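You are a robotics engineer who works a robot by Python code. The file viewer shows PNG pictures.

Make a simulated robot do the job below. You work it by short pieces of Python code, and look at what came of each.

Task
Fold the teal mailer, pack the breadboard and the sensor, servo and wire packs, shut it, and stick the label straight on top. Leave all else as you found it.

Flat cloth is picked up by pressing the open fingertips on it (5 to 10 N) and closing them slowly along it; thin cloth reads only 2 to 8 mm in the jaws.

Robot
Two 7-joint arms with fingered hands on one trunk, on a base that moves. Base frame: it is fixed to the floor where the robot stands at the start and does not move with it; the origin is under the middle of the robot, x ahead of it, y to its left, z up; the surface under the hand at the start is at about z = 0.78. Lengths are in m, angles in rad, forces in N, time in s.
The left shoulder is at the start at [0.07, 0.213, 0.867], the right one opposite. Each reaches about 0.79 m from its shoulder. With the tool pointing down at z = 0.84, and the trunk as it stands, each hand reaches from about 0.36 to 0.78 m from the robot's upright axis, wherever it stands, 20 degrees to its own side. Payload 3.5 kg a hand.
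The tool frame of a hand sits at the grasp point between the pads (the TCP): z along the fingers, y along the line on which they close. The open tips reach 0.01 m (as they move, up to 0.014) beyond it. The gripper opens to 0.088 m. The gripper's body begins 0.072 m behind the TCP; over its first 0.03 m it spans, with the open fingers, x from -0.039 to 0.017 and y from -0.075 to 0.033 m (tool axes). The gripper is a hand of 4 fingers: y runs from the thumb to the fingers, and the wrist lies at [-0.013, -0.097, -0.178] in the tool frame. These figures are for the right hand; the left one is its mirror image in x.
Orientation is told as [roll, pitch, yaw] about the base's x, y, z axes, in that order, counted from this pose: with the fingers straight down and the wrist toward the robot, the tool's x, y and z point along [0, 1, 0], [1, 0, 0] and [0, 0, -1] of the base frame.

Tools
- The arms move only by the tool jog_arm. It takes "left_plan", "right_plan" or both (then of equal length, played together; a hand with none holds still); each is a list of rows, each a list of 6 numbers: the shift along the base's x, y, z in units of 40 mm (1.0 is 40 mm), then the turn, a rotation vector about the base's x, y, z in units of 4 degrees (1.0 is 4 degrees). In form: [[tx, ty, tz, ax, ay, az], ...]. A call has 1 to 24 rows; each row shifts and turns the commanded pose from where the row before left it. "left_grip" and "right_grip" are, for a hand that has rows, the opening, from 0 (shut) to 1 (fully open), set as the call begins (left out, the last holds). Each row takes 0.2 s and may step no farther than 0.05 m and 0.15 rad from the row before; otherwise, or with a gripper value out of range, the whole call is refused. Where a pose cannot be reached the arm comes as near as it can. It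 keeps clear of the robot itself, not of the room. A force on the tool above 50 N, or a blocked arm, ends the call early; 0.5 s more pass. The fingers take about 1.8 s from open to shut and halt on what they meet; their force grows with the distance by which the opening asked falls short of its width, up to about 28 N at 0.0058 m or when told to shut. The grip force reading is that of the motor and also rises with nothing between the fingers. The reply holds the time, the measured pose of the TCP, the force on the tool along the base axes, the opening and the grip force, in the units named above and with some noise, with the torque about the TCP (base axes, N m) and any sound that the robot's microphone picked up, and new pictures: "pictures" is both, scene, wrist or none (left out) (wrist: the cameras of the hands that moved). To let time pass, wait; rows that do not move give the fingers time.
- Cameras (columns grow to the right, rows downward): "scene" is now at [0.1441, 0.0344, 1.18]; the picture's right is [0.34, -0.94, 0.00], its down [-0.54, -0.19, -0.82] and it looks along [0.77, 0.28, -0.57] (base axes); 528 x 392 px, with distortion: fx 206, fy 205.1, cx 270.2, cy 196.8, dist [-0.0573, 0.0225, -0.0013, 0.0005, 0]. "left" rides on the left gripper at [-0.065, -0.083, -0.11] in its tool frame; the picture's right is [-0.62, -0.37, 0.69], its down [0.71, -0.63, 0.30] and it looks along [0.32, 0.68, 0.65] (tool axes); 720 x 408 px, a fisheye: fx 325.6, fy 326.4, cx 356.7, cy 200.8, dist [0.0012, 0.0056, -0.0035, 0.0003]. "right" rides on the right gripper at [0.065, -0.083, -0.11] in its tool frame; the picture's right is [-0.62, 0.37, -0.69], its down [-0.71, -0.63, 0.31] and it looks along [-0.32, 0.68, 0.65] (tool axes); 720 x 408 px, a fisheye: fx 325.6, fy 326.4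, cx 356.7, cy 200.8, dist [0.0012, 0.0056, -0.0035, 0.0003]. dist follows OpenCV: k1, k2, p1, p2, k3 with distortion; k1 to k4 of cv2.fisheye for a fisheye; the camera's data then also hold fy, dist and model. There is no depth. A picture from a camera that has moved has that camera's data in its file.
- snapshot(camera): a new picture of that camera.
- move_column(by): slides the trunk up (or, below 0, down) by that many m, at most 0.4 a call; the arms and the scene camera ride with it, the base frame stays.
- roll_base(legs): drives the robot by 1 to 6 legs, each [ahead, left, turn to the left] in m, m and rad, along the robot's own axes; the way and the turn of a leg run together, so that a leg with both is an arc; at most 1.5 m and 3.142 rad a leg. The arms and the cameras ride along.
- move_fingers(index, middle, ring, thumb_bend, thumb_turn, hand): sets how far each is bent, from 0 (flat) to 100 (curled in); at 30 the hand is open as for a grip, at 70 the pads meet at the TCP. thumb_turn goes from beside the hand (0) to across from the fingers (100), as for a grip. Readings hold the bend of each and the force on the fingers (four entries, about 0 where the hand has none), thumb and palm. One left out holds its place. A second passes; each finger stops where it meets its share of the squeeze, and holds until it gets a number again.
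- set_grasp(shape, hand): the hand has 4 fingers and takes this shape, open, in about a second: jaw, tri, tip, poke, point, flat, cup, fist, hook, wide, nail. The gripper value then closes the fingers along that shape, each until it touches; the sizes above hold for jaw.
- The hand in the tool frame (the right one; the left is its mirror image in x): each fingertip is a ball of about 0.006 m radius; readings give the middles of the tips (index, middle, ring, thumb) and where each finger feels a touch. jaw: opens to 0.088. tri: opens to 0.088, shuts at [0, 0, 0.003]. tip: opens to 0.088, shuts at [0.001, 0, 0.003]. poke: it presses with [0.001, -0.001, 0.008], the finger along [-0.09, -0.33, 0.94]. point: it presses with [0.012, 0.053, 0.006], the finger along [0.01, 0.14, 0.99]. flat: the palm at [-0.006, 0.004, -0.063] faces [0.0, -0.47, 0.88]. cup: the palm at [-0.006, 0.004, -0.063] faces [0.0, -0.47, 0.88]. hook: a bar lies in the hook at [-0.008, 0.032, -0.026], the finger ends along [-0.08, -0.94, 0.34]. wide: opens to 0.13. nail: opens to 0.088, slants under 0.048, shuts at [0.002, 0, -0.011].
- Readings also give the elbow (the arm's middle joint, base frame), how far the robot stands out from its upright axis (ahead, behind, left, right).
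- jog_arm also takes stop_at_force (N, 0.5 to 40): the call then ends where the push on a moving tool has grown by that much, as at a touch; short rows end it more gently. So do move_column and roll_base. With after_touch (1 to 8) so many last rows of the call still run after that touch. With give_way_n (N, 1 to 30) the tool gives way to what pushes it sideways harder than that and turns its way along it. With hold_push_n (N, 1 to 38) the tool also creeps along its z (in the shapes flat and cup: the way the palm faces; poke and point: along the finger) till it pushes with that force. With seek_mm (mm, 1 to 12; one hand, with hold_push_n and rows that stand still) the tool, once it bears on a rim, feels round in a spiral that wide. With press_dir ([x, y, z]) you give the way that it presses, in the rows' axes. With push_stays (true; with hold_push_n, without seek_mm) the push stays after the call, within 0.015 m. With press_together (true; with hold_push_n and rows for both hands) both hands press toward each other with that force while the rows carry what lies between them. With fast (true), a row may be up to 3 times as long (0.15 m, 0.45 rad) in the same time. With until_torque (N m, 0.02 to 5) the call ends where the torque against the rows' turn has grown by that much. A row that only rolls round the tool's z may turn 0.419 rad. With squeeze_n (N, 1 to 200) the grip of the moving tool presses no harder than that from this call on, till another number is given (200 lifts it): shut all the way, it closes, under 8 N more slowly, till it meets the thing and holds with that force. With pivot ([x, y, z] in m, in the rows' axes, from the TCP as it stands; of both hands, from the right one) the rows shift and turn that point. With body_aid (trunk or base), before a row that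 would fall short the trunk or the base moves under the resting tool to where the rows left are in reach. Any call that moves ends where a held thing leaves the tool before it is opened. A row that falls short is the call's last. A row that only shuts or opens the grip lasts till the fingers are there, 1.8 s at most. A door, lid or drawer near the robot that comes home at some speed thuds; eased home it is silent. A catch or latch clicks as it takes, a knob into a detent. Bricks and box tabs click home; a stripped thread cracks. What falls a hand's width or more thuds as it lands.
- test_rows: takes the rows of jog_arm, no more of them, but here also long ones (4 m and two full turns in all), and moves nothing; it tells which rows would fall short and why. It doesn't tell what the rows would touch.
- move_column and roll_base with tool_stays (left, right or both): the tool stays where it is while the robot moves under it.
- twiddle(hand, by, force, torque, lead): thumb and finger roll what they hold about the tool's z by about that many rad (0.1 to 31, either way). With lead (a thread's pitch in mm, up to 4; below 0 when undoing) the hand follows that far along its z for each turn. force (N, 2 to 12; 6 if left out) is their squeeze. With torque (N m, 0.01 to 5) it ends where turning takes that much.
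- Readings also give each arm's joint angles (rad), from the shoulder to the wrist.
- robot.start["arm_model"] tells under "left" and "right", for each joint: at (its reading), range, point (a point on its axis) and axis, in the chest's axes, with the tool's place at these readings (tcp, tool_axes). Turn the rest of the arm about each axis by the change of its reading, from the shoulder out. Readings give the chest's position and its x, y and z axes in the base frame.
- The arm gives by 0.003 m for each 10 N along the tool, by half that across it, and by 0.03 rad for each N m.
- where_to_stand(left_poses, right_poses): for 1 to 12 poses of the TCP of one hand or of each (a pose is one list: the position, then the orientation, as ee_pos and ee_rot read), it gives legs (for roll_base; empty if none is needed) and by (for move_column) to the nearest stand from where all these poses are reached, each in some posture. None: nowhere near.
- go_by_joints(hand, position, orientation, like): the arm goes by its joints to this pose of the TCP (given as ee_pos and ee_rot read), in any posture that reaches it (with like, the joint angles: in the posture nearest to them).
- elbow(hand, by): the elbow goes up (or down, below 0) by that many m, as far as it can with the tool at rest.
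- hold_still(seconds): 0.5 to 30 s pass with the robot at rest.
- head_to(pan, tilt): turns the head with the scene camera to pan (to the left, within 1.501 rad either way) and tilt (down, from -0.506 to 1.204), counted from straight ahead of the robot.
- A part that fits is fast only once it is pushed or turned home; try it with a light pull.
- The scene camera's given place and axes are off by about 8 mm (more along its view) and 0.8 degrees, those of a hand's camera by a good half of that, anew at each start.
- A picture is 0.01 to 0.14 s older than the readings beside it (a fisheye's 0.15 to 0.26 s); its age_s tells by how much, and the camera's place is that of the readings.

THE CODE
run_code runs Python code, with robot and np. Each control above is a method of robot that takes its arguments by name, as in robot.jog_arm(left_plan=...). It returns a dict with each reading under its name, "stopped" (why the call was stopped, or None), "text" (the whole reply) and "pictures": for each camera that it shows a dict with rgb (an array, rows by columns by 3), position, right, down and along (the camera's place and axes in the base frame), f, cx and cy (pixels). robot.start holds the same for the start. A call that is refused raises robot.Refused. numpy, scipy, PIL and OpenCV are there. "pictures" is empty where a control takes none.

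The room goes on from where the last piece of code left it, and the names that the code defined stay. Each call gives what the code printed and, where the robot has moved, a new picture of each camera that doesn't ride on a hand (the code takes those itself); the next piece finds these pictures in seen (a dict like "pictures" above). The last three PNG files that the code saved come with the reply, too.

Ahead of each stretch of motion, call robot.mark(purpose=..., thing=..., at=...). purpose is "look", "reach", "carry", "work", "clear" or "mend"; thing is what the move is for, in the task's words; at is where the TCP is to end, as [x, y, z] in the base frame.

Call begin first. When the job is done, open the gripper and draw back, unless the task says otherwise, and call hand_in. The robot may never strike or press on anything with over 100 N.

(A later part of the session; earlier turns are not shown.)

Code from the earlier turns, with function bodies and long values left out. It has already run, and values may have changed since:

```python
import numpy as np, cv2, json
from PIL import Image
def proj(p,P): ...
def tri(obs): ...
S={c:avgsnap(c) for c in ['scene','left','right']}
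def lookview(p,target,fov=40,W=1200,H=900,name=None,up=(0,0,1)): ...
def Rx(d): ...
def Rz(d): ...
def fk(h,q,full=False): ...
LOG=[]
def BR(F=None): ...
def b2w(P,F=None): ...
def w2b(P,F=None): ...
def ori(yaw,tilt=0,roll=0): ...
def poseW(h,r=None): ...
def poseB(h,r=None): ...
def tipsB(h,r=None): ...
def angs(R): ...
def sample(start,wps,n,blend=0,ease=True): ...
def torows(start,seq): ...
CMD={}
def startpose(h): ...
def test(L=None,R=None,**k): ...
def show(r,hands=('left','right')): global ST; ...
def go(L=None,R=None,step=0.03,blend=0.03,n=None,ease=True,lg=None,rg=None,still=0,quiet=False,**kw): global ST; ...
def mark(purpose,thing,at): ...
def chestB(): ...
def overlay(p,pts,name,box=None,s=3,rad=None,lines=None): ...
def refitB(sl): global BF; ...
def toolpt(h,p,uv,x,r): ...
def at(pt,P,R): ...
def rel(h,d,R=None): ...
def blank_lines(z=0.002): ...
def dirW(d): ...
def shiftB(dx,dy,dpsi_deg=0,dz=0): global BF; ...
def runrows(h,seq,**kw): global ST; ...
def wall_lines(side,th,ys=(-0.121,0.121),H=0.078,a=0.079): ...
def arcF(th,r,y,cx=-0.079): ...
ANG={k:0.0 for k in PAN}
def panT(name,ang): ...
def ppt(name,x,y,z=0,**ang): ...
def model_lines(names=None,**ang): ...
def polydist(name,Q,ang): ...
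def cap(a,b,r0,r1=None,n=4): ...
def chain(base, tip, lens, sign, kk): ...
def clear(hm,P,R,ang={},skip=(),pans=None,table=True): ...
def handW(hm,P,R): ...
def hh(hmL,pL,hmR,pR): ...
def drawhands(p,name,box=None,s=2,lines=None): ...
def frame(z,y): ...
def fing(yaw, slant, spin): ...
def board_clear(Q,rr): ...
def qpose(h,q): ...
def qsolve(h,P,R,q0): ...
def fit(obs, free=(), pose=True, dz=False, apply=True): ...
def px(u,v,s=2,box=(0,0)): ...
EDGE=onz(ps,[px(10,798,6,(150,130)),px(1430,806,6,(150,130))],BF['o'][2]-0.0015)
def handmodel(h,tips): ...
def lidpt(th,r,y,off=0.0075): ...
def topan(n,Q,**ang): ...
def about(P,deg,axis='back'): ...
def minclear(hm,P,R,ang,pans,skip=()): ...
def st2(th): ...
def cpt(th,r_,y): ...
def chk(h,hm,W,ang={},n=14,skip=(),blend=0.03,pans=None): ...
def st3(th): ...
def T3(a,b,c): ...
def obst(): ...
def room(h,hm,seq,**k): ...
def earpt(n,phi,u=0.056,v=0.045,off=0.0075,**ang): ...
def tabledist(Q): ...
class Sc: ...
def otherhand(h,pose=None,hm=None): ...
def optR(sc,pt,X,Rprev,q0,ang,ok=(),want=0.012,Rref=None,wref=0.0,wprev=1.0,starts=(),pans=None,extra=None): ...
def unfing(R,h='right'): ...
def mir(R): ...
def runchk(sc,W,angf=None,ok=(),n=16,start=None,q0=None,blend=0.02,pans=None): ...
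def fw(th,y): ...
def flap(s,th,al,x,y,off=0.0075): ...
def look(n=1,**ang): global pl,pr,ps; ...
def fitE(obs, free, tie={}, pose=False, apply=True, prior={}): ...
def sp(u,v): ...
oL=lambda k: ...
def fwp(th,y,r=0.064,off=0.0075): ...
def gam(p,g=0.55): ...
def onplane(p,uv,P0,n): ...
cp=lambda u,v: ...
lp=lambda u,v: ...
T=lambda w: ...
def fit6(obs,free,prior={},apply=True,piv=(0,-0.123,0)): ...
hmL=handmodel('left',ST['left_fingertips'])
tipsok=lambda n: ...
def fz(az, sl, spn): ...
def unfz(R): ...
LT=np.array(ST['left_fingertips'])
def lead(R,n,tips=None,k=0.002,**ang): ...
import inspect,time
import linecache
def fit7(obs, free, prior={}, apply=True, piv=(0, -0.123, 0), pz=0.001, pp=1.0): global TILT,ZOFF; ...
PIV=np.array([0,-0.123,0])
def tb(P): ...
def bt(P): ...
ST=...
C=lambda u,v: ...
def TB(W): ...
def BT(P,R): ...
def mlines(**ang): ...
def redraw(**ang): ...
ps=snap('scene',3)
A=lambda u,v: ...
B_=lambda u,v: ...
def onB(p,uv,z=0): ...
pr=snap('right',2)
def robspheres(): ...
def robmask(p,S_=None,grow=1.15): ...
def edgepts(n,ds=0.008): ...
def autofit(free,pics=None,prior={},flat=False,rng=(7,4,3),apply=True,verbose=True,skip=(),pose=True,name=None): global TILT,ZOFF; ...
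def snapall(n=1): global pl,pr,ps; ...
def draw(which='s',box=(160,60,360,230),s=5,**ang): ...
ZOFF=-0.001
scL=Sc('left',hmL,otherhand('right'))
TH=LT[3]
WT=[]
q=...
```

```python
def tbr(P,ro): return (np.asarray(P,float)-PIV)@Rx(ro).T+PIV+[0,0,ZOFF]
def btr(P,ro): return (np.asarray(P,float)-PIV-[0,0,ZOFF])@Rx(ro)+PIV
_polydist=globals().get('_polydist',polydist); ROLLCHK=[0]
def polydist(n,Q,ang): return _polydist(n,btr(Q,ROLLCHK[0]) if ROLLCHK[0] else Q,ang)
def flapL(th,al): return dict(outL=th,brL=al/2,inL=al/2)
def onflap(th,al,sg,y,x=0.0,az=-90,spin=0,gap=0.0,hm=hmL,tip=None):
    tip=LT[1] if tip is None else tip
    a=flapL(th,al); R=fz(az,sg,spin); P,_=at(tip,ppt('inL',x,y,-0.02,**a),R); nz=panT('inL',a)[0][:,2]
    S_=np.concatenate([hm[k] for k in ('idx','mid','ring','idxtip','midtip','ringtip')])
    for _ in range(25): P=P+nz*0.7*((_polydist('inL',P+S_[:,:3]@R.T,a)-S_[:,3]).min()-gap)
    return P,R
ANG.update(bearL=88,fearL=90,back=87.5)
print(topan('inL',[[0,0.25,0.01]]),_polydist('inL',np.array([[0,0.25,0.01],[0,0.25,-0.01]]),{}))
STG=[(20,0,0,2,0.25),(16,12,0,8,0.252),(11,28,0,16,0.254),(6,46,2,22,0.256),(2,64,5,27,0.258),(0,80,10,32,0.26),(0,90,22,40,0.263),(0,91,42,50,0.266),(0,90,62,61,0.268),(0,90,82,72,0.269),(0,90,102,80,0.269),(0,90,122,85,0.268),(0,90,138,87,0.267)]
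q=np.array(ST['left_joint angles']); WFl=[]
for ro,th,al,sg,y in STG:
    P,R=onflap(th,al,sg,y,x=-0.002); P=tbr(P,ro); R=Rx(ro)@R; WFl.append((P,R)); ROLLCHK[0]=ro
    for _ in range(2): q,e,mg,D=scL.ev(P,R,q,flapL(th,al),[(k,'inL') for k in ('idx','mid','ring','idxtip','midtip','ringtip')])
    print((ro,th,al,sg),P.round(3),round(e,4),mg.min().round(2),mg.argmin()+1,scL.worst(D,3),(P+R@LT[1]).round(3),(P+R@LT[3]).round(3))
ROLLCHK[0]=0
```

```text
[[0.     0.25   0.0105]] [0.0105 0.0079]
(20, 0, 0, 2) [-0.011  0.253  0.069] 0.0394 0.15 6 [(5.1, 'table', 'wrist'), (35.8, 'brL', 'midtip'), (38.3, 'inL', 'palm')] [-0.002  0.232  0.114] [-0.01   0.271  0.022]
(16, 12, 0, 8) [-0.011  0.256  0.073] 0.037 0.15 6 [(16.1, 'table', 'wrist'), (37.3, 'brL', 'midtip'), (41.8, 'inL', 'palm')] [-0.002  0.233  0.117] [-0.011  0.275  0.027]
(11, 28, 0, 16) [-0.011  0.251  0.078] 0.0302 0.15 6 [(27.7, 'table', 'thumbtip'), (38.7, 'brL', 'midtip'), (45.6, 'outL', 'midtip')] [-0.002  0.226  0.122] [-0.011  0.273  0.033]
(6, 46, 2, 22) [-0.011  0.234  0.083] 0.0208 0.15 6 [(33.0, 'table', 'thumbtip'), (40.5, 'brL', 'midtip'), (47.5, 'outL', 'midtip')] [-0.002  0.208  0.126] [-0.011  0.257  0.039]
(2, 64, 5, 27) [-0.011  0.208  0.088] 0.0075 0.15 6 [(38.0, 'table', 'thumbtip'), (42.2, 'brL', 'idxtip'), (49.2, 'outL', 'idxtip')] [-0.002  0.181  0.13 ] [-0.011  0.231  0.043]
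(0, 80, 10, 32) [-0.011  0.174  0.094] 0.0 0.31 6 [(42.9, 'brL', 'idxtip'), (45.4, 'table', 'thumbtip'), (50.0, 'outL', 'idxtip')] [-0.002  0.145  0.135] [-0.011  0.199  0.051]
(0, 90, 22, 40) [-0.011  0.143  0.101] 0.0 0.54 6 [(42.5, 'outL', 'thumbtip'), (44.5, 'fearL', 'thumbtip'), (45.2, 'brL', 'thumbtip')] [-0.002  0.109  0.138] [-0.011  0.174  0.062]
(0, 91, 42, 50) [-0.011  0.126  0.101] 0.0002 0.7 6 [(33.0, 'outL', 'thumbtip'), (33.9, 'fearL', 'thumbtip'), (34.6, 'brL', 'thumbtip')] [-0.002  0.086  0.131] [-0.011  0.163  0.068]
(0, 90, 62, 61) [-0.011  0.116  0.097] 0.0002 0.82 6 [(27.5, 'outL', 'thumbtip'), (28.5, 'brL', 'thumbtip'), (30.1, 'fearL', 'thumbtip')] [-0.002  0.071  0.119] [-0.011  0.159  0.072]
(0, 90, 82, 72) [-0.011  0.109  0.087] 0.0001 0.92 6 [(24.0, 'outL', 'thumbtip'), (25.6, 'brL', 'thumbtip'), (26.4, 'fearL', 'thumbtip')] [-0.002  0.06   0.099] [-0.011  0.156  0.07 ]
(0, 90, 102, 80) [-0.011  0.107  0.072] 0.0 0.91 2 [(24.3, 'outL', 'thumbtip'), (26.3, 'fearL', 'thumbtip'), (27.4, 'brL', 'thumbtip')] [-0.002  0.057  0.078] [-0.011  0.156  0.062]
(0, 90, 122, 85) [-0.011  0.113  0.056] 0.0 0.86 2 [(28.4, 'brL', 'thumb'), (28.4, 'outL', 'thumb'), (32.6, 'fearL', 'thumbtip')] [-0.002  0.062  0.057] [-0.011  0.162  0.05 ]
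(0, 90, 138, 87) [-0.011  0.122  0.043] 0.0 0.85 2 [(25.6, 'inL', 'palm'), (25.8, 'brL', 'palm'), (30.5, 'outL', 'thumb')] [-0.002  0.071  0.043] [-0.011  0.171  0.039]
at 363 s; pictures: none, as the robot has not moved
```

```python
STG=[(19,0,0,6,0.25,-66,-0.018),(15,12,0,12,0.252,-67,-0.017),(10,28,0,20,0.254,-69,-0.015),(5,46,2,27,0.256,-72,-0.012),(2,64,5,32,0.258,-76,-0.009),(0,80,10,37,0.26,-80,-0.006),(0,90,22,44,0.263,-84,-0.003),(0,91,42,52,0.266,-87,0),(0,90,62,61,0.268,-89,0.002),(0,90,82,70,0.269,-90,0.004),(0,90,102,77,0.269,-90,0.004),(0,90,122,82,0.268,-90,0.004),(0,90,138,85,0.267,-90,0.004)]
def stg(s):
    ro,th,al,sg,y,az,x=s; P,R=onflap(th,al,sg,y,x=x,az=az); return tbr(P,ro),Rx(ro)@R
q=np.array(ST['left_joint angles']); WFl=[]; FT=[(k,'inL') for k in ('idx','mid','ring','idxtip','midtip','ringtip')]
for s_ in STG:
    P,R=stg(s_); WFl.append((P,R)); ROLLCHK[0]=s_[0]
    for _ in range(3): q,e,mg,D=scL.ev(P,R,q,flapL(*s_[1:3]),FT)
    print(s_[:4],P.round(3),round(e,4),mg.min().round(2),mg.argmin()+1,scL.worst(D,3),np.round(topan('inL',btr(P+LT[:3]@R.T,s_[0]),**flapL(*s_[1:3]))[:,1:]*1000).tolist())
ROLLCHK[0]=0
Ppre=(WFl[0][0]+[-0.008,0.062,0.004],WFl[0][1])
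WX=[WT[2],WT[1],(WT[0][0]+[-0.002,0.012,0.012],WT[0][1]),(np.array([0.0,0.13,0.125]),ori(-88,24,5)),(np.array([-0.02,0.25,0.135]),fz(-74,44,0)),(Ppre[0]+[0,0.008,0.015],Ppre[1]),Ppre]
print(Ppre[0],(Ppre[0]+LT@Ppre[1].T).round(3),tbr(ppt('inL',0,0.284),19))
runchk(scL,WX,{},n=18,ok=[('thumbtip','bearL'),('thumb','bearL')]); test(L=WX+[WFl[0]])
```

```text
(19, 0, 0, 6) [-0.029  0.254  0.061] 0.0 0.55 6 [(4.1, 'table', 'wrist'), (26.8, 'inL', 'palm'), (32.1, 'brL', 'idxtip')] [[244.0, -18.0], [250.0, -15.0], [259.0, -15.0]]
(15, 12, 0, 12) [-0.03   0.256  0.066] 0.0 0.59 6 [(15.3, 'table', 'thumbtip'), (29.2, 'inL', 'palm'), (32.9, 'brL', 'idxtip')] [[246.0, -14.0], [252.0, -12.0], [261.0, -14.0]]
(10, 28, 0, 20) [-0.03   0.252  0.072] 0.0 0.64 6 [(22.2, 'table', 'thumbtip'), (33.5, 'inL', 'palm'), (34.8, 'brL', 'idxtip')] [[249.0, -11.0], [254.0, -10.0], [262.0, -13.0]]
(5, 46, 2, 27) [-0.028  0.237  0.078] 0.0 0.65 6 [(29.3, 'table', 'thumbtip'), (37.7, 'brL', 'idxtip'), (42.9, 'inL', 'palm')] [[252.0, -9.0], [256.0, -10.0], [262.0, -15.0]]
(2, 64, 5, 32) [-0.025  0.21   0.089] 0.0 0.68 6 [(41.0, 'brL', 'idxtip'), (41.9, 'table', 'thumbtip'), (48.0, 'outL', 'idxtip')] [[255.0, -9.0], [258.0, -10.0], [262.0, -15.0]]
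(0, 80, 10, 37) [-0.02   0.177  0.096] 0.0 0.71 6 [(42.8, 'brL', 'idxtip'), (49.9, 'outL', 'idxtip'), (50.5, 'table', 'thumbtip')] [[257.0, -8.0], [260.0, -9.0], [262.0, -14.0]]
(0, 90, 22, 44) [-0.016  0.145  0.104] 0.0001 0.77 6 [(46.2, 'brL', 'idxtip'), (46.8, 'outL', 'thumbtip'), (48.8, 'fearL', 'thumbtip')] [[261.0, -8.0], [263.0, -8.0], [263.0, -13.0]]
(0, 91, 42, 52) [-0.011  0.127  0.103] 0.0001 0.79 6 [(34.6, 'outL', 'thumbtip'), (35.6, 'brL', 'thumbtip'), (35.7, 'fearL', 'thumbtip')] [[263.0, -7.0], [266.0, -8.0], [265.0, -12.0]]
(0, 90, 62, 61) [-0.008  0.116  0.097] 0.0001 0.83 6 [(27.4, 'outL', 'thumbtip'), (28.3, 'brL', 'thumbtip'), (30.1, 'fearL', 'thumbtip')] [[265.0, -7.0], [268.0, -8.0], [267.0, -11.0]]
(0, 90, 82, 70) [-0.005  0.108  0.085] 0.0001 0.89 6 [(22.9, 'outL', 'thumbtip'), (25.3, 'bearL', 'thumbtip'), (25.4, 'fearL', 'thumbtip')] [[266.0, -7.0], [269.0, -8.0], [268.0, -11.0]]
(0, 90, 102, 77) [-0.005  0.107  0.069] 0.0 0.9 2 [(23.3, 'outL', 'thumbtip'), (25.4, 'bearL', 'thumbtip'), (25.6, 'fearL', 'thumbtip')] [[266.0, -6.0], [269.0, -8.0], [267.0, -11.0]]
(0, 90, 122, 82) [-0.005  0.112  0.053] 0.0 0.86 2 [(27.9, 'outL', 'thumb'), (28.0, 'brL', 'thumb'), (31.5, 'bearL', 'thumbtip')] [[266.0, -6.0], [268.0, -8.0], [266.0, -10.0]]
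(0, 90, 138, 85) [-0.005  0.121  0.042] 0.0 0.84 2 [(23.6, 'inL', 'palm'), (23.8, 'brL', 'palm'), (29.8, 'outL', 'palm')] [[265.0, -6.0], [267.0, -9.0], [264.0, -10.0]]
[-0.0374  0.3161  0.0649] [[-0.039  0.292  0.106]
 [-0.026  0.296  0.111]
 [-0.014  0.305  0.113]
 [-0.039  0.336  0.019]] [0.     0.262  0.1309]
left worst (8.1, 'table', 'wrist') | clr [20.3, 27.3, 32.2, 26.7, 24.2, 31.6, 48.2, 52.6, 54.6, 55.3, 62.3, 78.6, 72.4, 58.6, 46.3, 35.7, 19.5, 8.1] | jm 0.29 err 0.0
17 rows: every row is in reach
left fingertips at the last pose, as now bent (base frame): [[0.421, 0.848, 0.887], [0.434, 0.854, 0.889], [0.444, 0.863, 0.892], [0.415, 0.889, 0.802]]
at 365 s; pictures: scene
```

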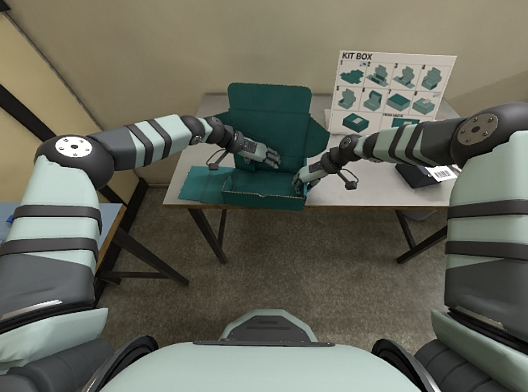

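```python
def gorows(Ls=None,Rs=None,lg=None,rg=None,still=0,quiet=False,**kw):
    global ST
    seq={h:s for h,s in (('left',Ls),('right',Rs)) if s is not None}
    rows={h:torows(startpose(h),seq[h])+[[0.]*6]*still for h in seq}; N=len(list(rows.values())[0]); nc=int(np.ceil(N/24)); ch=int(np.ceil(N/nc))
    for i in range(0,N,ch):
        a={h+'_plan':rows[h][i:i+ch] for h in rows}
        if i==0 and lg is not None: a['left_grip']=lg
        if i==0 and rg is not None: a['right_grip']=rg
        r=robot.jog_arm(**a,**kw); ST=r
        if 'heard' in r: print('HEARD',r['heard'])
        if r['stopped']: break
    for h in seq:
        if r['stopped'] or 'hold_push_n' in kw: CMD.pop(h,None)
        else: CMD[h]=(b2w(seq[h][-1][0]),BR()@seq[h][-1][1])
    if not quiet: show(r,list(seq))
    return r
def maxstep(h,seq):
    rw=np.array(torows(startpose(h),seq)); return (np.linalg.norm(rw[:,:3],axis=1).max()*0.04).round(3),(np.linalg.norm(rw[:,3:],axis=1).max()*np.radians(4)).round(3)
O=w2b(obst()); m=O[:,1]>0.35; print(O[m].min(0),O[m].max(0)) if m.any() else print('no left table in obst')
print(onplane(ps,np.array([125.,204]),[0,0,-0.002],np.array([0,0,1.])),onplane(ps,np.array([125.,204]),[0,0,-0.06],np.array([0,0,1.])))
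RP0=startpose('right'); pv=np.array([0,-0.124,-0.002])
def Rroll(a,up=0.0): return pv+Rx(a)@(RP0[0]+[0,0,up]-pv),Rx(a)@RP0[1]
L1=sample(startpose('left'),WX[:3],6,0.01); L2=sample(L1[-1],WX[3:],17,0.04)
ro=np.r_[np.zeros(6),np.interp(np.arange(17),[5,10,12,16],[0,5,10,19])]
Ls=L1+L2; Rs=[Rroll(a,0.0028*min(1,a/8)) for a in ro]; q=np.array(ST['left_joint angles']); out=[]
for (P,R),a in zip(Ls,ro):
    ROLLCHK[0]=a; q,e,mg,D=scL.ev(P,R,q,{},[('thumbtip','bearL'),('thumb','bearL'),('wrist','table')]); out.append(scL.worst(D,1)[0])
ROLLCHK[0]=0; print(out); print(maxstep('left',Ls),maxstep('right',Rs)); test(R=[Rs[-1]],n=6)
```

```text
no left table in obst
[[-0.1151  0.4478 -0.002 ]] [[-0.0824  0.5011 -0.06  ]]
[(19.0, 'back', 'ringtip'), (26.9, 'back', 'ringtip'), (31.8, 'back', 'ringtip'), (27.9, 'fearL', 'thumb'), (24.7, 'fearL', 'thumbtip'), (24.7, 'fearL', 'thumbtip'), (25.2, 'fearL', 'thumbtip'), (29.8, 'fearL', 'thumbtip'), (39.3, 'fearL', 'thumbtip'), (48.6, 'wingL', 'palm'), (52.0, 'wingL', 'palm'), (53.9, 'wingL', 'palm'), (54.5, 'wingL', 'ring'), (55.7, 'wingL', 'ring'), (64.9, 'wingL', 'ringtip'), (59.5, 'inL', 'thumbtip'), (42.3, 'inL', 'thumbtip'), (24.2, 'inL', 'thumbtip'), (33.8, 'inL', 'thumbtip'), (41.5, 'inL', 'idxtip'), (23.1, 'inL', 'idxtip'), (16.8, 'inL', 'idxtip'), (10.3, 'table', 'arm')]
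(np.float64(0.023), np.float64(0.084)) (np.float64(0.001), np.float64(0.044))
6 rows: every row is in reach
right fingertips at the last pose, as now bent (base frame): [[0.477, 0.501, 0.788], [0.491, 0.503, 0.788], [0.505, 0.504, 0.791], [0.485, 0.484, 0.785]]
at 368 s; pictures: scene
```

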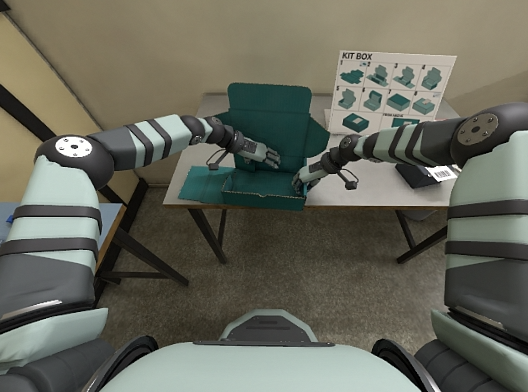

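```python
cw=b2w([-0.115,0.448,0]); tiles=[]
for k,p in list(S.items())+[('ps',ps),('pr',pr)]:
    if not isinstance(p,dict) or 'rgb' not in p: continue
    uv=proj(p,cw); H,W=p['rgb'].shape[:2]
    if 0<uv[0]<W and 0<uv[1]<H: print(k,uv.round(),w2b(p['position']).round(2)); tiles.append((k,p))
V={}
ims=[]
for k,p in tiles[:3]+tiles[-2:]:
    V[k]=lookview(gam(p,0.8),b2w([-0.17,0.52,-0.02]),fov=45,W=600,H=450); im=V[k]['rgb'].copy(); cv2.putText(im,k,(5,20),0,0.7,(255,0,0),2); ims.append(im)
while len(ims)<6: ims.append(np.zeros_like(ims[0]))
Image.fromarray(np.vstack([np.hstack(ims[:3]),np.hstack(ims[3:6])])).save('a.png')
```

```text
scene_l [216. 105.] [-0.45 -0.49  0.38]
scene2 [101. 264.] [-0.24 -0.03  0.56]
left2 [543. 402.] [-0.06  0.3   0.51]
scene3 [101. 265.] [-0.23 -0.03  0.56]
ps [125. 204.] [-0.42 -0.06  0.55]
pr [437.   1.] [-0.08 -0.22  0.13]
at 368 s; pictures: a.png
```

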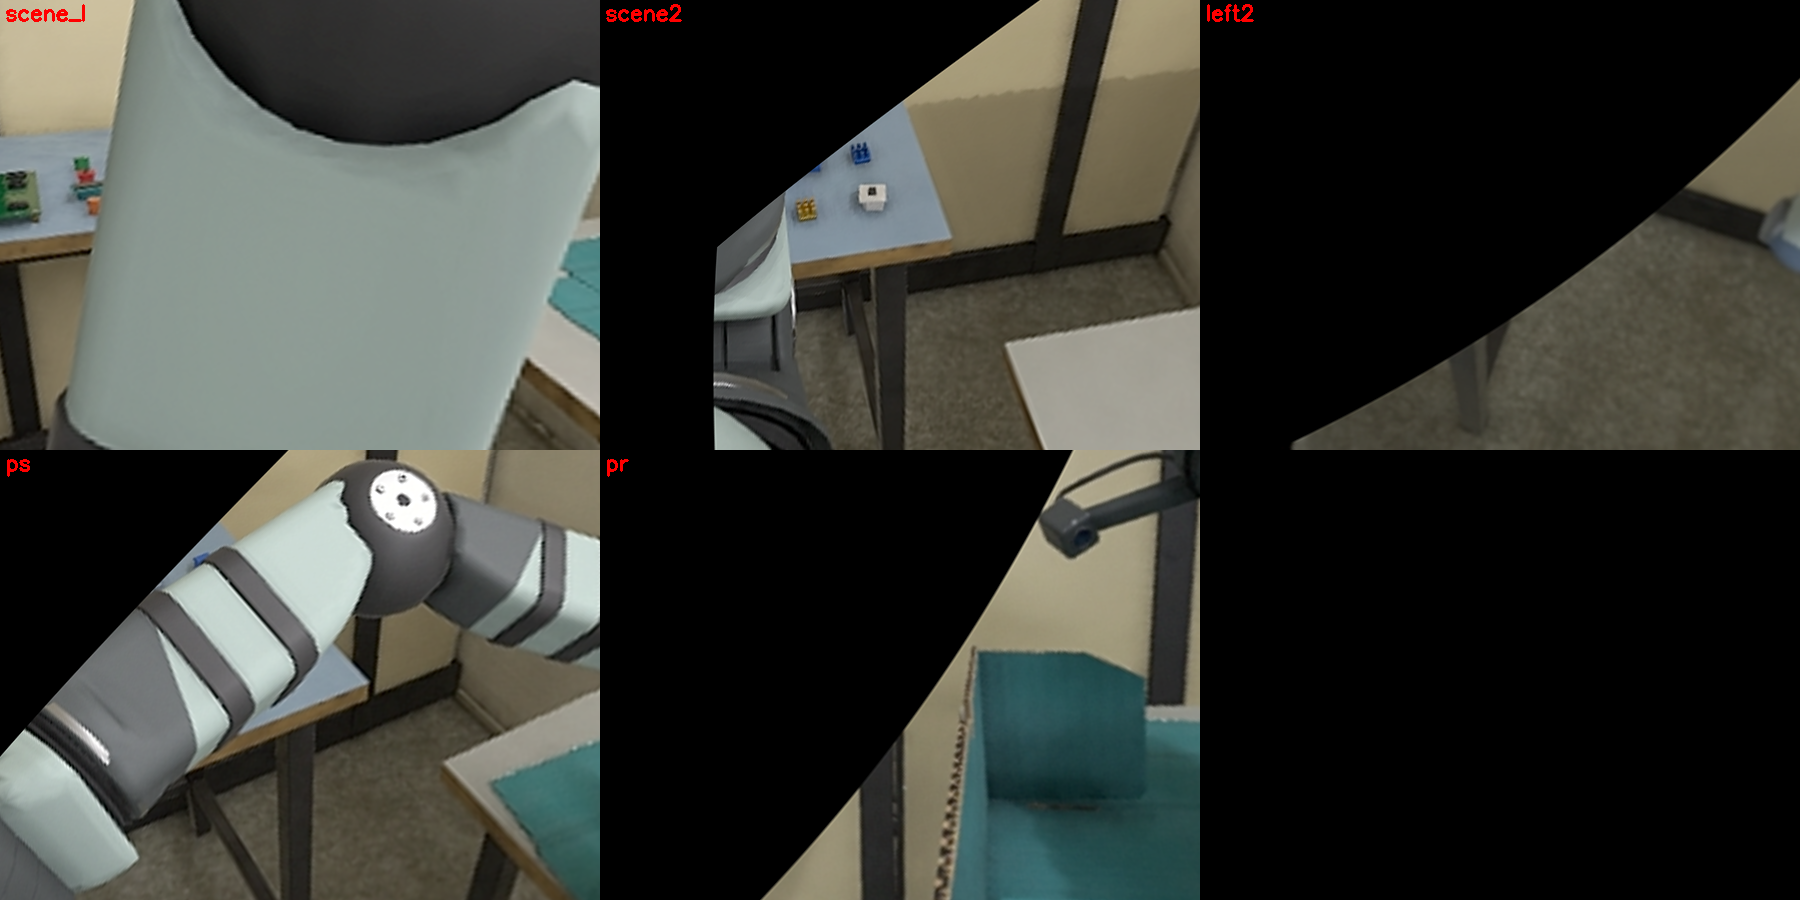

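```python
X,res=tri([(V['scene2'],np.array([350.,239])),(V['ps'],np.array([368.,234]))]); c2=w2b(X); print(c2,res)
its=[onplane(V['scene2'],np.array(uv,float),[0,0,c2[2]+0.012],np.array([0,0,1.])).ravel() for uv in ((272,195),(206,208),(261,153))]; print(np.round(its,3))
e2=onplane(V['scene2'],np.array([192.,262]),[0,0,c2[2]],np.array([0,0,1.])).ravel(); print(e2)
T2=dict(c=X,e=b2w(e2))
q=np.array(ST['left_joint angles'])
for i,(P,R) in enumerate(Ls+WFl[:3]):
    for _ in range(2): q,e,mg,D=scL.ev(P,R,q,{},pans=['base'])
    if i>=len(Ls)-2:
        pts=fk('left',q,True)[2]@scL.Rc.T+scL.c; Q,rr=handW(hmL,P,R); print(i,'wrist',pts[5].round(3),pts[4].round(3),'elbow',pts[3].round(3),'cam',(P+R@np.array([-0.069,-0.091,-0.118])).round(3))
```

```text
[-0.1287  0.4401  0.0271] [array([1.1, 7.3]), array([-2.5, -6.4])]
[[-0.2    0.51   0.039]
 [-0.269  0.499  0.039]
 [-0.206  0.577  0.039]]
[-0.285   0.4381  0.0271]
21 wrist [-0.102  0.509  0.057] [-0.164  0.48   0.077] elbow [-0.341  0.37   0.159] cam [-0.152  0.426  0.028]
22 wrist [-0.102  0.508  0.049] [-0.164  0.477  0.07 ] elbow [-0.337  0.365  0.155] cam [-0.152  0.425  0.02 ]
23 wrist [-0.094  0.446  0.045] [-0.163  0.434  0.062] elbow [-0.362  0.378  0.147] cam [-0.144  0.363  0.016]
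24 wrist [-0.095  0.448  0.058] [-0.164  0.438  0.075] elbow [-0.365  0.385  0.157] cam [-0.146  0.366  0.029]
25 wrist [-0.09   0.446  0.075] [-0.16   0.438  0.094] elbow [-0.364  0.392  0.171] cam [-0.146  0.366  0.046]
at 368 s; pictures: none, as the robot has not moved
```

```python
L311=[l for l in LOG if abs(l['time_s']-311.4)<0.05][-1]
P1,R1=poseW('right',L311); P2,R2=poseW('right'); M=R1@R2.T
p311=dict(pr); p311['position']=P1+M@(pr['position']-P2)
for k in ('right','down','along'): p311[k]=M@pr[k]
X,res=tri([(p311,px(757,58)),(V['ps'],np.array([368.,234]))]); c2=w2b(X); print(c2,res)
its=[onplane(V['scene2'],np.array(uv,float),[0,0,c2[2]+0.012],np.array([0,0,1.])).ravel() for uv in ((272,195),(206,208),(261,153))]; print(np.round(its,3))
gx,gy=np.meshgrid(np.arange(0,0.6,0.015),np.arange(0,0.4,0.015)); g=np.c_[-gx.ravel(),gy.ravel(),0*gx.ravel()]@Rz(5.5).T
LEFT_T=b2w(np.r_[c2+g,c2+g[(gx.ravel()>0.05)&(gy.ravel()>0.045)]+[0,0,0.03]])
_obst=globals().get('_obst',obst)
def obst(): return np.r_[_obst(),LEFT_T]
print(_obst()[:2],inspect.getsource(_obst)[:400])
```

```text
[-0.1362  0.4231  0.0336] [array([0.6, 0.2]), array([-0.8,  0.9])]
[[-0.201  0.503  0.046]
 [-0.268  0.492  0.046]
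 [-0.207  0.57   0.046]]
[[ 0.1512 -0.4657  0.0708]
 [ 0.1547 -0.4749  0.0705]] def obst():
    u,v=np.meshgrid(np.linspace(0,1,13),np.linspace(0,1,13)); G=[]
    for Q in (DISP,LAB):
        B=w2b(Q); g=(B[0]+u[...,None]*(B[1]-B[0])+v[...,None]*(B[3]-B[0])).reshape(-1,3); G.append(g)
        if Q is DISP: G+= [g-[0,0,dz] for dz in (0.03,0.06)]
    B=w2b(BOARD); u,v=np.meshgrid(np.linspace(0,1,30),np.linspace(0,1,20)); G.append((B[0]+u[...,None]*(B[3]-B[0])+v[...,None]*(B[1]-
at 368 s; pictures: none, as the robot has not moved
```

```python
def obst(): return np.r_[_obst(),w2b(LEFT_T)]
_tabledist=globals().get('_tabledist',tabledist); LEDGE=b2w([[-0.1009,0.3218,0],[0.5827,0.3956,0]])
def tabledist(Q):
    d=_tabledist(Q); E=w2b(LEDGE); t=(E[1]-E[0])[:2]; t/=np.linalg.norm(t); o=(Q[:,:2]-E[0,:2])@np.array([-t[1],t[0]])
    return np.where(o>0,np.hypot(np.maximum(d,0),o),d)
scL=Sc('left',hmL,otherhand('right'))
q0=np.array(ST['left_joint angles'])
for P,R in Ls[:17]: q0=scL.ev(P,R,q0,{},pans=['base'])[0]
res=[]; ro_=16; ROLLCHK[0]=ro_
for az in (-60,-75,-90,-105):
  for sg in (5,15,25):
    for spn in (25,45,65):
        P,R=onflap(0,0,sg,0.256,x=-0.01,az=az,spin=spn); P=tbr(P,ro_); R=Rx(ro_)@R; q=q0
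        for _ in range(3): q,e,mg,D=scL.ev(P,R,q,{},FT,pans=['inL','outL','brL','wingL'])
        q2,e2,mg2,D2=scL.ev(P+[0,0.045,0.005],R,q,{},FT,pans=['inL'])
        dz=topan('inL',btr(P+LT[0]@R.T,ro_))
        res.append((min(D['room'].min(),D2['room'].min(),D['table'].min()+0.01),az,sg,spn,round(max(e,e2),3),min(mg.min(),mg2.min()).round(2),mg.argmin()+1,scL.worst(D,3),(dz[1:]*1000).round()))
ROLLCHK[0]=0
for r_ in sorted(res,key=lambda a:-a[0])[:18]: print(round(r_[0],3),*r_[1:])
```

```text
0.055 -105 25 65 0.0 0.63 6 [(28.0, 'inL', 'palm'), (43.7, 'brL', 'idxtip'), (44.6, 'table', 'thumbtip')] [253. -25.]
0.048 -105 15 65 0.0 0.5 6 [(33.3, 'inL', 'palm'), (42.4, 'brL', 'idxtip'), (47.1, 'table', 'thumbtip')] [255. -18.]
0.045 -90 25 65 0.0 0.85 3 [(21.7, 'inL', 'palm'), (38.6, 'table', 'thumbtip'), (42.1, 'brL', 'idxtip')] [251. -25.]
0.034 -105 25 45 0.01 0.22 6 [(24.0, 'table', 'thumbtip'), (32.1, 'inL', 'palm'), (45.2, 'brL', 'idxtip')] [256. -25.]
0.033 -105 15 45 0.02 0.08 6 [(23.5, 'table', 'thumbtip'), (36.6, 'inL', 'palm'), (43.7, 'brL', 'idxtip')] [257. -18.]
0.03 -60 25 65 0.0 0.58 4 [(4.4, 'inL', 'palm'), (19.5, 'table', 'thumbtip'), (43.2, 'brL', 'idxtip')] [247. -32.]
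0.028 -90 25 45 0.0 0.73 6 [(18.4, 'table', 'thumbtip'), (26.0, 'inL', 'palm'), (29.1, 'room', 'wrist')] [252. -26.]
0.025 -75 25 65 0.0 0.67 3 [(13.1, 'inL', 'palm'), (29.8, 'table', 'thumbtip'), (41.7, 'room', 'wrist')] [249. -28.]
0.025 -105 5 65 0.0 0.38 6 [(25.0, 'room', 'wrist'), (37.6, 'inL', 'palm'), (42.6, 'brL', 'idxtip')] [257. -13.]
0.023 -90 15 65 0.0 0.65 3 [(23.2, 'room', 'wrist'), (27.2, 'inL', 'palm'), (40.6, 'table', 'thumbtip')] [253. -19.]
0.021 -105 25 25 0.045 0.02 6 [(10.7, 'table', 'thumbtip'), (35.8, 'inL', 'palm'), (39.5, 'room', 'cam')] [258. -24.]
0.017 -105 15 25 0.052 0.02 6 [(6.7, 'table', 'thumbtip'), (21.0, 'room', 'cam'), (39.5, 'inL', 'palm')] [259. -18.]
0.016 -90 25 25 0.004 0.1 6 [(6.0, 'table', 'thumbtip'), (22.2, 'room', 'cam'), (30.0, 'inL', 'palm')] [254. -25.]
0.007 -105 5 45 0.024 0.02 6 [(6.7, 'room', 'arm'), (23.2, 'table', 'thumbtip'), (40.1, 'inL', 'palm')] [258. -13.]
0.006 -60 15 65 0.0 0.43 3 [(9.2, 'inL', 'palm'), (16.6, 'room', 'arm'), (24.8, 'table', 'thumbtip')] [249. -21.]
0.005 -75 25 45 0.0 0.68 3 [(11.2, 'table', 'thumbtip'), (12.5, 'room', 'wrist'), (17.5, 'inL', 'palm')] [249. -27.]
0.003 -90 15 25 0.013 0.2 6 [(3.2, 'table', 'thumbtip'), (5.8, 'room', 'cam'), (33.7, 'inL', 'palm')] [255. -18.]
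0.003 -75 25 25 0.0 0.77 3 [(1.7, 'table', 'thumbtip'), (2.7, 'room', 'wrist'), (22.1, 'inL', 'palm')] [251. -26.]
at 368 s; pictures: none, as the robot has not moved
```

```python
STG=[(15,0,0,14,0.252,-98,-0.008,68),(12,12,0,18,0.253,-97,-0.008,62),(8,28,0,24,0.254,-95,-0.007,52),(4,46,2,30,0.255,-93,-0.006,40),(1,64,5,35,0.257,-91,-0.004,27),(0,80,10,39,0.26,-89,-0.002,15),(0,90,22,45,0.263,-88,0,6),(0,91,42,52,0.266,-89,0.001,1),(0,90,62,61,0.268,-90,0.003,0),(0,90,82,70,0.269,-90,0.004,0),(0,90,102,77,0.269,-90,0.004,0),(0,90,122,82,0.268,-90,0.004,0),(0,90,138,85,0.267,-90,0.004,0)]
def stg(s):
    ro,th,al,sg,y,az,x,spn=s; P,R=onflap(th,al,sg,y,x=x,az=az,spin=spn); return tbr(P,ro),Rx(ro)@R
q=q0; WFl=[]
for s_ in STG:
    P,R=stg(s_); WFl.append((P,R)); ROLLCHK[0]=s_[0]
    for _ in range(3): q,e,mg,D=scL.ev(P,R,q,flapL(*s_[1:3]),FT)
    if s_[2]<45: print(s_[:4],P.round(3),round(e,4),mg.min().round(2),mg.argmin()+1,scL.worst(D,2),round(D['room'].min(),3),np.round(topan('inL',btr(P+LT[:3]@R.T,s_[0]),**flapL(*s_[1:3]))[:,1:]*1000).tolist())
ROLLCHK[0]=0
Ppre=(WFl[0][0]+[0.0,0.05,0.004],WFl[0][1])
WX=[WT[2],WT[1],(WT[0][0]+[-0.002,0.012,0.012],WT[0][1]),(np.array([0.0,0.13,0.125]),ori(-80,22,2)),(np.array([-0.035,0.25,0.135]),fz(-92,46,42)),(Ppre[0]+[0,0.008,0.018],Ppre[1]),Ppre]
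print(Ppre[0],(Ppre[0]+LT@Ppre[1].T).round(3),tbr(ppt('inL',0,0.284),15))
L1=sample(startpose('left'),WX[:3],6,0.01); L2=sample(L1[-1],WX[3:],17,0.04)
ro=np.r_[np.zeros(6),np.interp(np.arange(17),[5,10,12,16],[0,5,9,15])]
Ls=L1+L2; Rs=[Rroll(a,0.0025*min(1,a/8)) for a in ro]; q=np.array(ST['left_joint angles']); out=[]
for (P,R),a in zip(Ls,ro):
    ROLLCHK[0]=a; q,e,mg,D=scL.ev(P,R,q,{},[('thumbtip','bearL'),('thumb','bearL')]); out.append(scL.worst(D,1)[0]+(round(float(mg.min()),2),))
ROLLCHK[0]=0; print(out[6:]); print(maxstep('left',Ls),maxstep('right',Rs))
print(robot.test_rows(left_plan=torows(startpose('left'),Ls+WFl[:1]))['text'])
```

```text
(15, 0, 0, 14) [-0.057  0.261  0.06 ] 0.0001 0.79 3 [(25.1, 'room', 'wrist'), (26.9, 'inL', 'palm')] 0.025 [[250.0, -19.0], [252.0, -31.0], [258.0, -44.0]]
(12, 12, 0, 18) [-0.055  0.262  0.07 ] 0.0 0.79 3 [(30.3, 'room', 'wrist'), (31.8, 'inL', 'palm')] 0.03 [[253.0, -14.0], [253.0, -25.0], [257.0, -37.0]]
(8, 28, 0, 24) [-0.051  0.257  0.077] 0.0 0.8 3 [(35.1, 'room', 'wrist'), (37.4, 'inL', 'palm')] 0.035 [[255.0, -10.0], [254.0, -19.0], [256.0, -31.0]]
(4, 46, 2, 30) [-0.044  0.24   0.084] 0.0 0.79 6 [(41.0, 'brL', 'midtip'), (44.6, 'room', 'wrist')] 0.045 [[257.0, -8.0], [255.0, -15.0], [255.0, -25.0]]
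(1, 64, 5, 35) [-0.034  0.213  0.091] 0.0 0.74 6 [(42.2, 'brL', 'midtip'), (49.1, 'table', 'thumbtip')] 0.063 [[259.0, -8.0], [257.0, -11.0], [256.0, -19.0]]
(0, 80, 10, 39) [-0.024  0.177  0.101] 0.0 0.74 6 [(43.6, 'brL', 'ringtip'), (50.6, 'outL', 'ringtip')] 0.086 [[260.0, -8.0], [260.0, -9.0], [259.0, -15.0]]
(0, 90, 22, 45) [-0.015  0.145  0.105] 0.0 0.76 6 [(46.5, 'brL', 'ringtip'), (47.3, 'outL', 'thumbtip')] 0.125 [[262.0, -8.0], [263.0, -8.0], [262.0, -12.0]]
(0, 91, 42, 52) [-0.009  0.127  0.103] 0.0 0.76 6 [(34.9, 'outL', 'thumbtip'), (35.8, 'brL', 'thumbtip')] 0.157 [[263.0, -8.0], [266.0, -8.0], [266.0, -11.0]]
[-0.0566  0.3114  0.064 ] [[-0.017  0.292  0.081]
 [-0.008  0.297  0.07 ]
 [-0.002  0.306  0.059]
 [-0.102  0.326  0.048]] [0.     0.2703 0.1037]
[(24.8, 'fearL', 'thumbtip', 0.96), (31.7, 'fearL', 'thumbtip', 1.02), (42.6, 'lid', 'ring', 1.07), (45.2, 'lid', 'ring', 1.07), (45.7, 'wingL', 'ring', 1.05), (44.8, 'wingL', 'ring', 1.02), (43.9, 'wingL', 'ring', 1.0), (47.9, 'wingL', 'ring', 0.97), (62.5, 'wingL', 'ring', 0.95), (72.9, 'inL', 'thumbtip', 0.94), (58.7, 'inL', 'thumbtip', 0.9), (40.1, 'inL', 'thumbtip', 0.86), (32.9, 'inL', 'thumbtip', 0.82), (22.3, 'inL', 'ringtip', 0.79), (17.4, 'inL', 'midtip', 0.76), (15.5, 'inL', 'idxtip', 0.75), (24.3, 'inL', 'idxtip', 0.75)]
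(np.float64(0.021), np.float64(0.117)) (np.float64(0.001), np.float64(0.035))
every row is in reach
left fingertips at the last pose, as now bent (base frame): [[0.436, 0.863, 0.86], [0.442, 0.868, 0.849], [0.447, 0.877, 0.839], [0.349, 0.883, 0.83]]
at 370 s; pictures: scene
```

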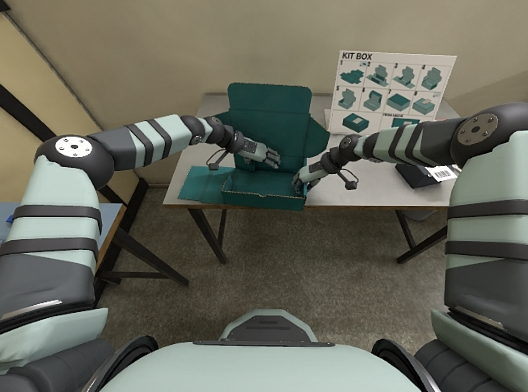

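```python
mark('reach','teal mailer left side flap',Ppre[0])
r=gorows(Ls,Rs)
TILT=[15,0]; snapall()
autofit(['front','back','lid','wingL','wingR','outL','fearL','bearL'],prior={'outL':(0,1),'fearL':(90,3),'bearL':(88,3)},skip=('brR','inR','fearR','bearR'),rng=(9,5,3))
draw('slr',box=(130,45,370,230),s=4.5)
```

```text
t=376.3 stopped=None
  left [-0.0548  0.3118  0.0645] [-18.3  17.2 -59.7] F [-1.   0.6  0.4] w 0.0854 ff [0.0, 0.1, 0.0, 0.0, 0.0, 0.0] elb [-0.38  0.42  0.22]
  right [-0.0112 -0.1386  0.0112] [93.1 14.  -1. ] F [-0.7  2.5 15.7] w 0.0093 ff [6.2, 4.9, 2.7, 0.0, 9.7, 19.7] elb [-0.19 -0.37  0.34]
  >> right_touch: [[0.0045, 0.0192, 0.0032], [-0.009, 0.0178, 0.0022], [-0.0219, 0.0168, 0.0006], [0.0014, 0.009, 0.0013]]
  >> left joints allow a turn about the tool's z of: [0.175, -1.745]
  >> right joints allow a turn about the tool's z of: [5.585, -2.443]
shift [-0.001  -0.0037] turn 0.41 roll 15.83 pitch -0.93 z 0.0008 {'front': 88.5, 'back': 85.5, 'lid': 3.6, 'wingL': 0.4, 'wingR': 41.4, 'outL': 1.8, 'fearL': 90.4, 'bearL': 99.5} n [240, 290, 111] med 0.49
at 376 s; pictures: scene, a.png, b.png, c.png
```

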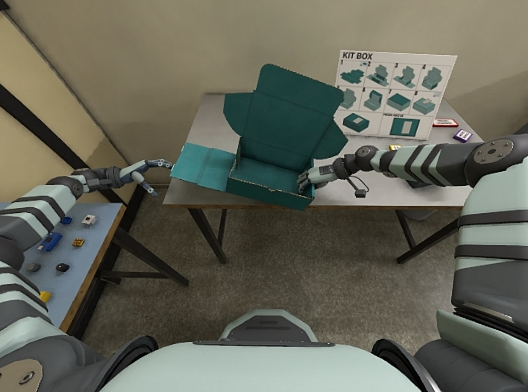

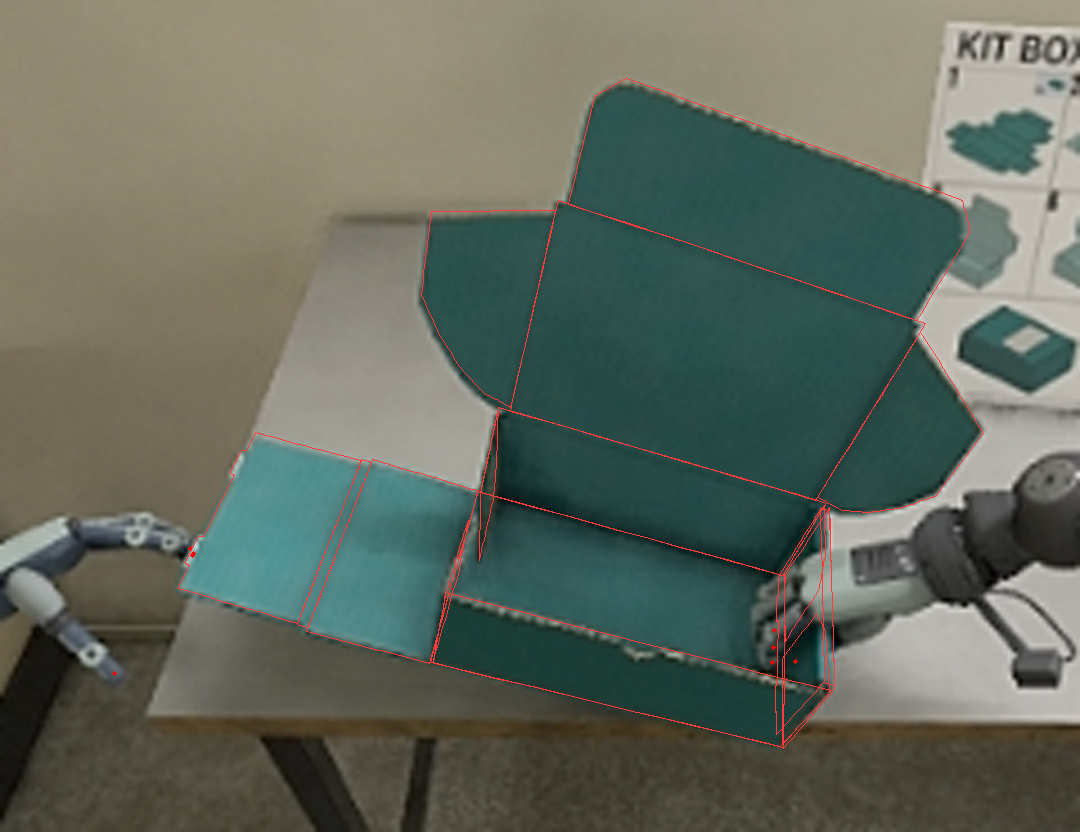

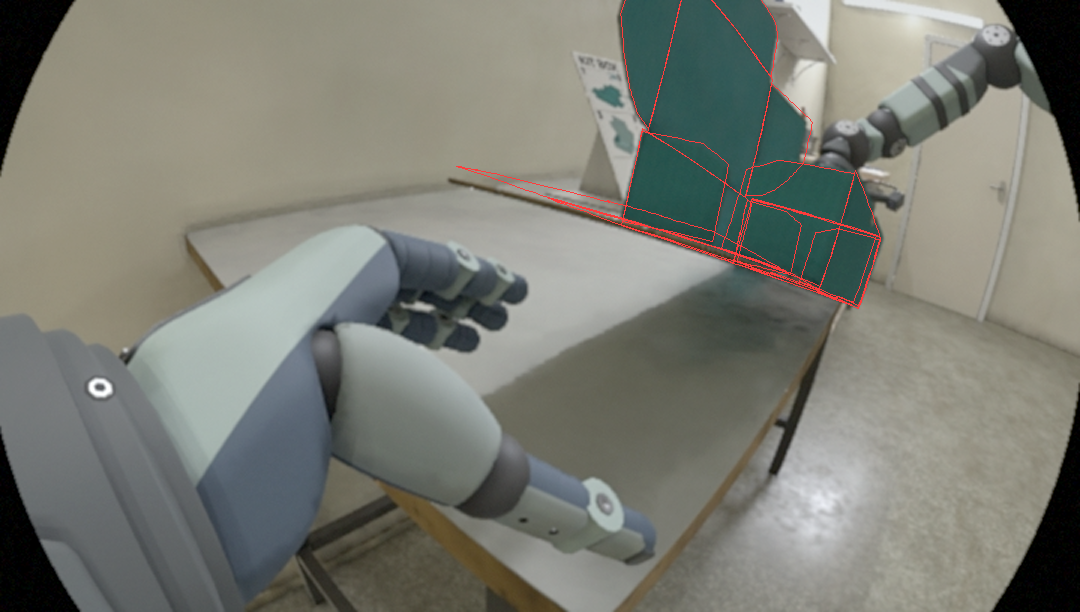

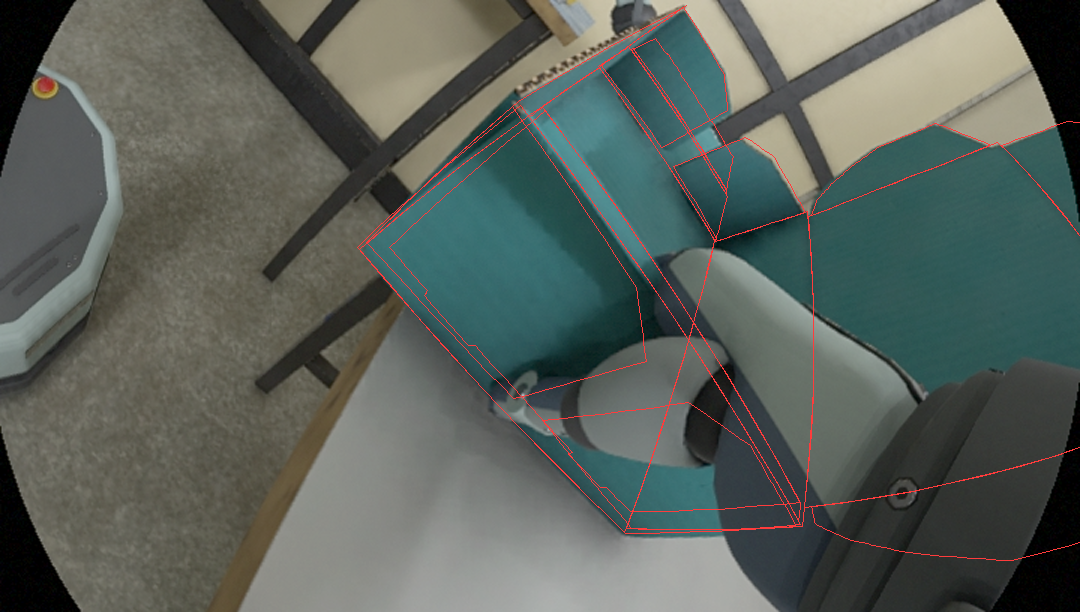

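```python
shiftB(0,0.002,0); ZOFF=-0.0005; ANG.update(outL=0,lid=1.5,back=87,wingR=33,wingL=2)
STG=np.array(STG,float)
def stgs(u): return [np.array([np.interp(x,np.arange(len(STG)),STG[:,k]) for k in range(8)]) for x in u]
RP1=startpose('right')
def Rlev(a): return pv+Rx(a-15)@(RP1[0]-pv)+[0,0,-0.0015*(15-a)/15],Rx(a-15)@RP1[1]
SS=stgs(np.r_[0.15,0.4,0.7,np.linspace(1,4,10)])
W1=stg(STG[0]); Ls=sample(startpose('left'),[W1],4)+[stg(s) for s in SS]; Rs=[RP1]*4+[Rlev(s[0]) for s in SS]
print(maxstep('left',Ls),maxstep('right',Rs))
mark('work','teal mailer left side flap',Ls[-1][0])
r=gorows(Ls,Rs)
TILT=[1.3,0]; ANG.update(flapL(64,5)); snapall()
autofit(['back','wingL','outL','inL'],skip=('brR','inR','fearR','bearR'),rng=(8,5,3))
draw('slr')
```

```text
(np.float64(0.016), np.float64(0.072)) (np.float64(0.0), np.float64(0.023))
t=380.2 stopped=None
  left [-0.0323  0.2118  0.0927] [-49.6  45.9 -32.2] F [ 0.9  0.7 -1.2] w 0.0852 ff [0.0, 0.9, 0.1, 0.1, 0.0, 0.1] elb [-0.35  0.4   0.21]
  right [-0.01   -0.1321  0.0148] [92.7  0.5 -0.4] F [-1.  -2.9 22.5] w 0.0091 ff [5.0, 3.9, 1.8, 0.1, 12.8, 24.2] elb [-0.2  -0.32  0.38]
  >> left_touch: [-, [0.0062, 0.0521, 0.0107], -, -]
  >> right_touch: [[0.0049, 0.0181, 0.0032], [-0.0089, 0.0183, 0.0031], [-0.0221, 0.0168, -0.0001], [0.0011, 0.0093, 0.0004]]
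  >> left joints allow a turn about the tool's z of: [0.698, -2.967]
  >> right joints allow a turn about the tool's z of: [3.142, -2.793]
shift [-0.      0.0005] turn -0.59 roll 2.45 pitch -0.88 z -0.0013 {'back': 87.1, 'wingL': 2.1, 'outL': 60.4, 'inL': 5.2} n [228, 160, 134] med 0.22
at 380 s; pictures: scene, a.png, b.png, c.png
```

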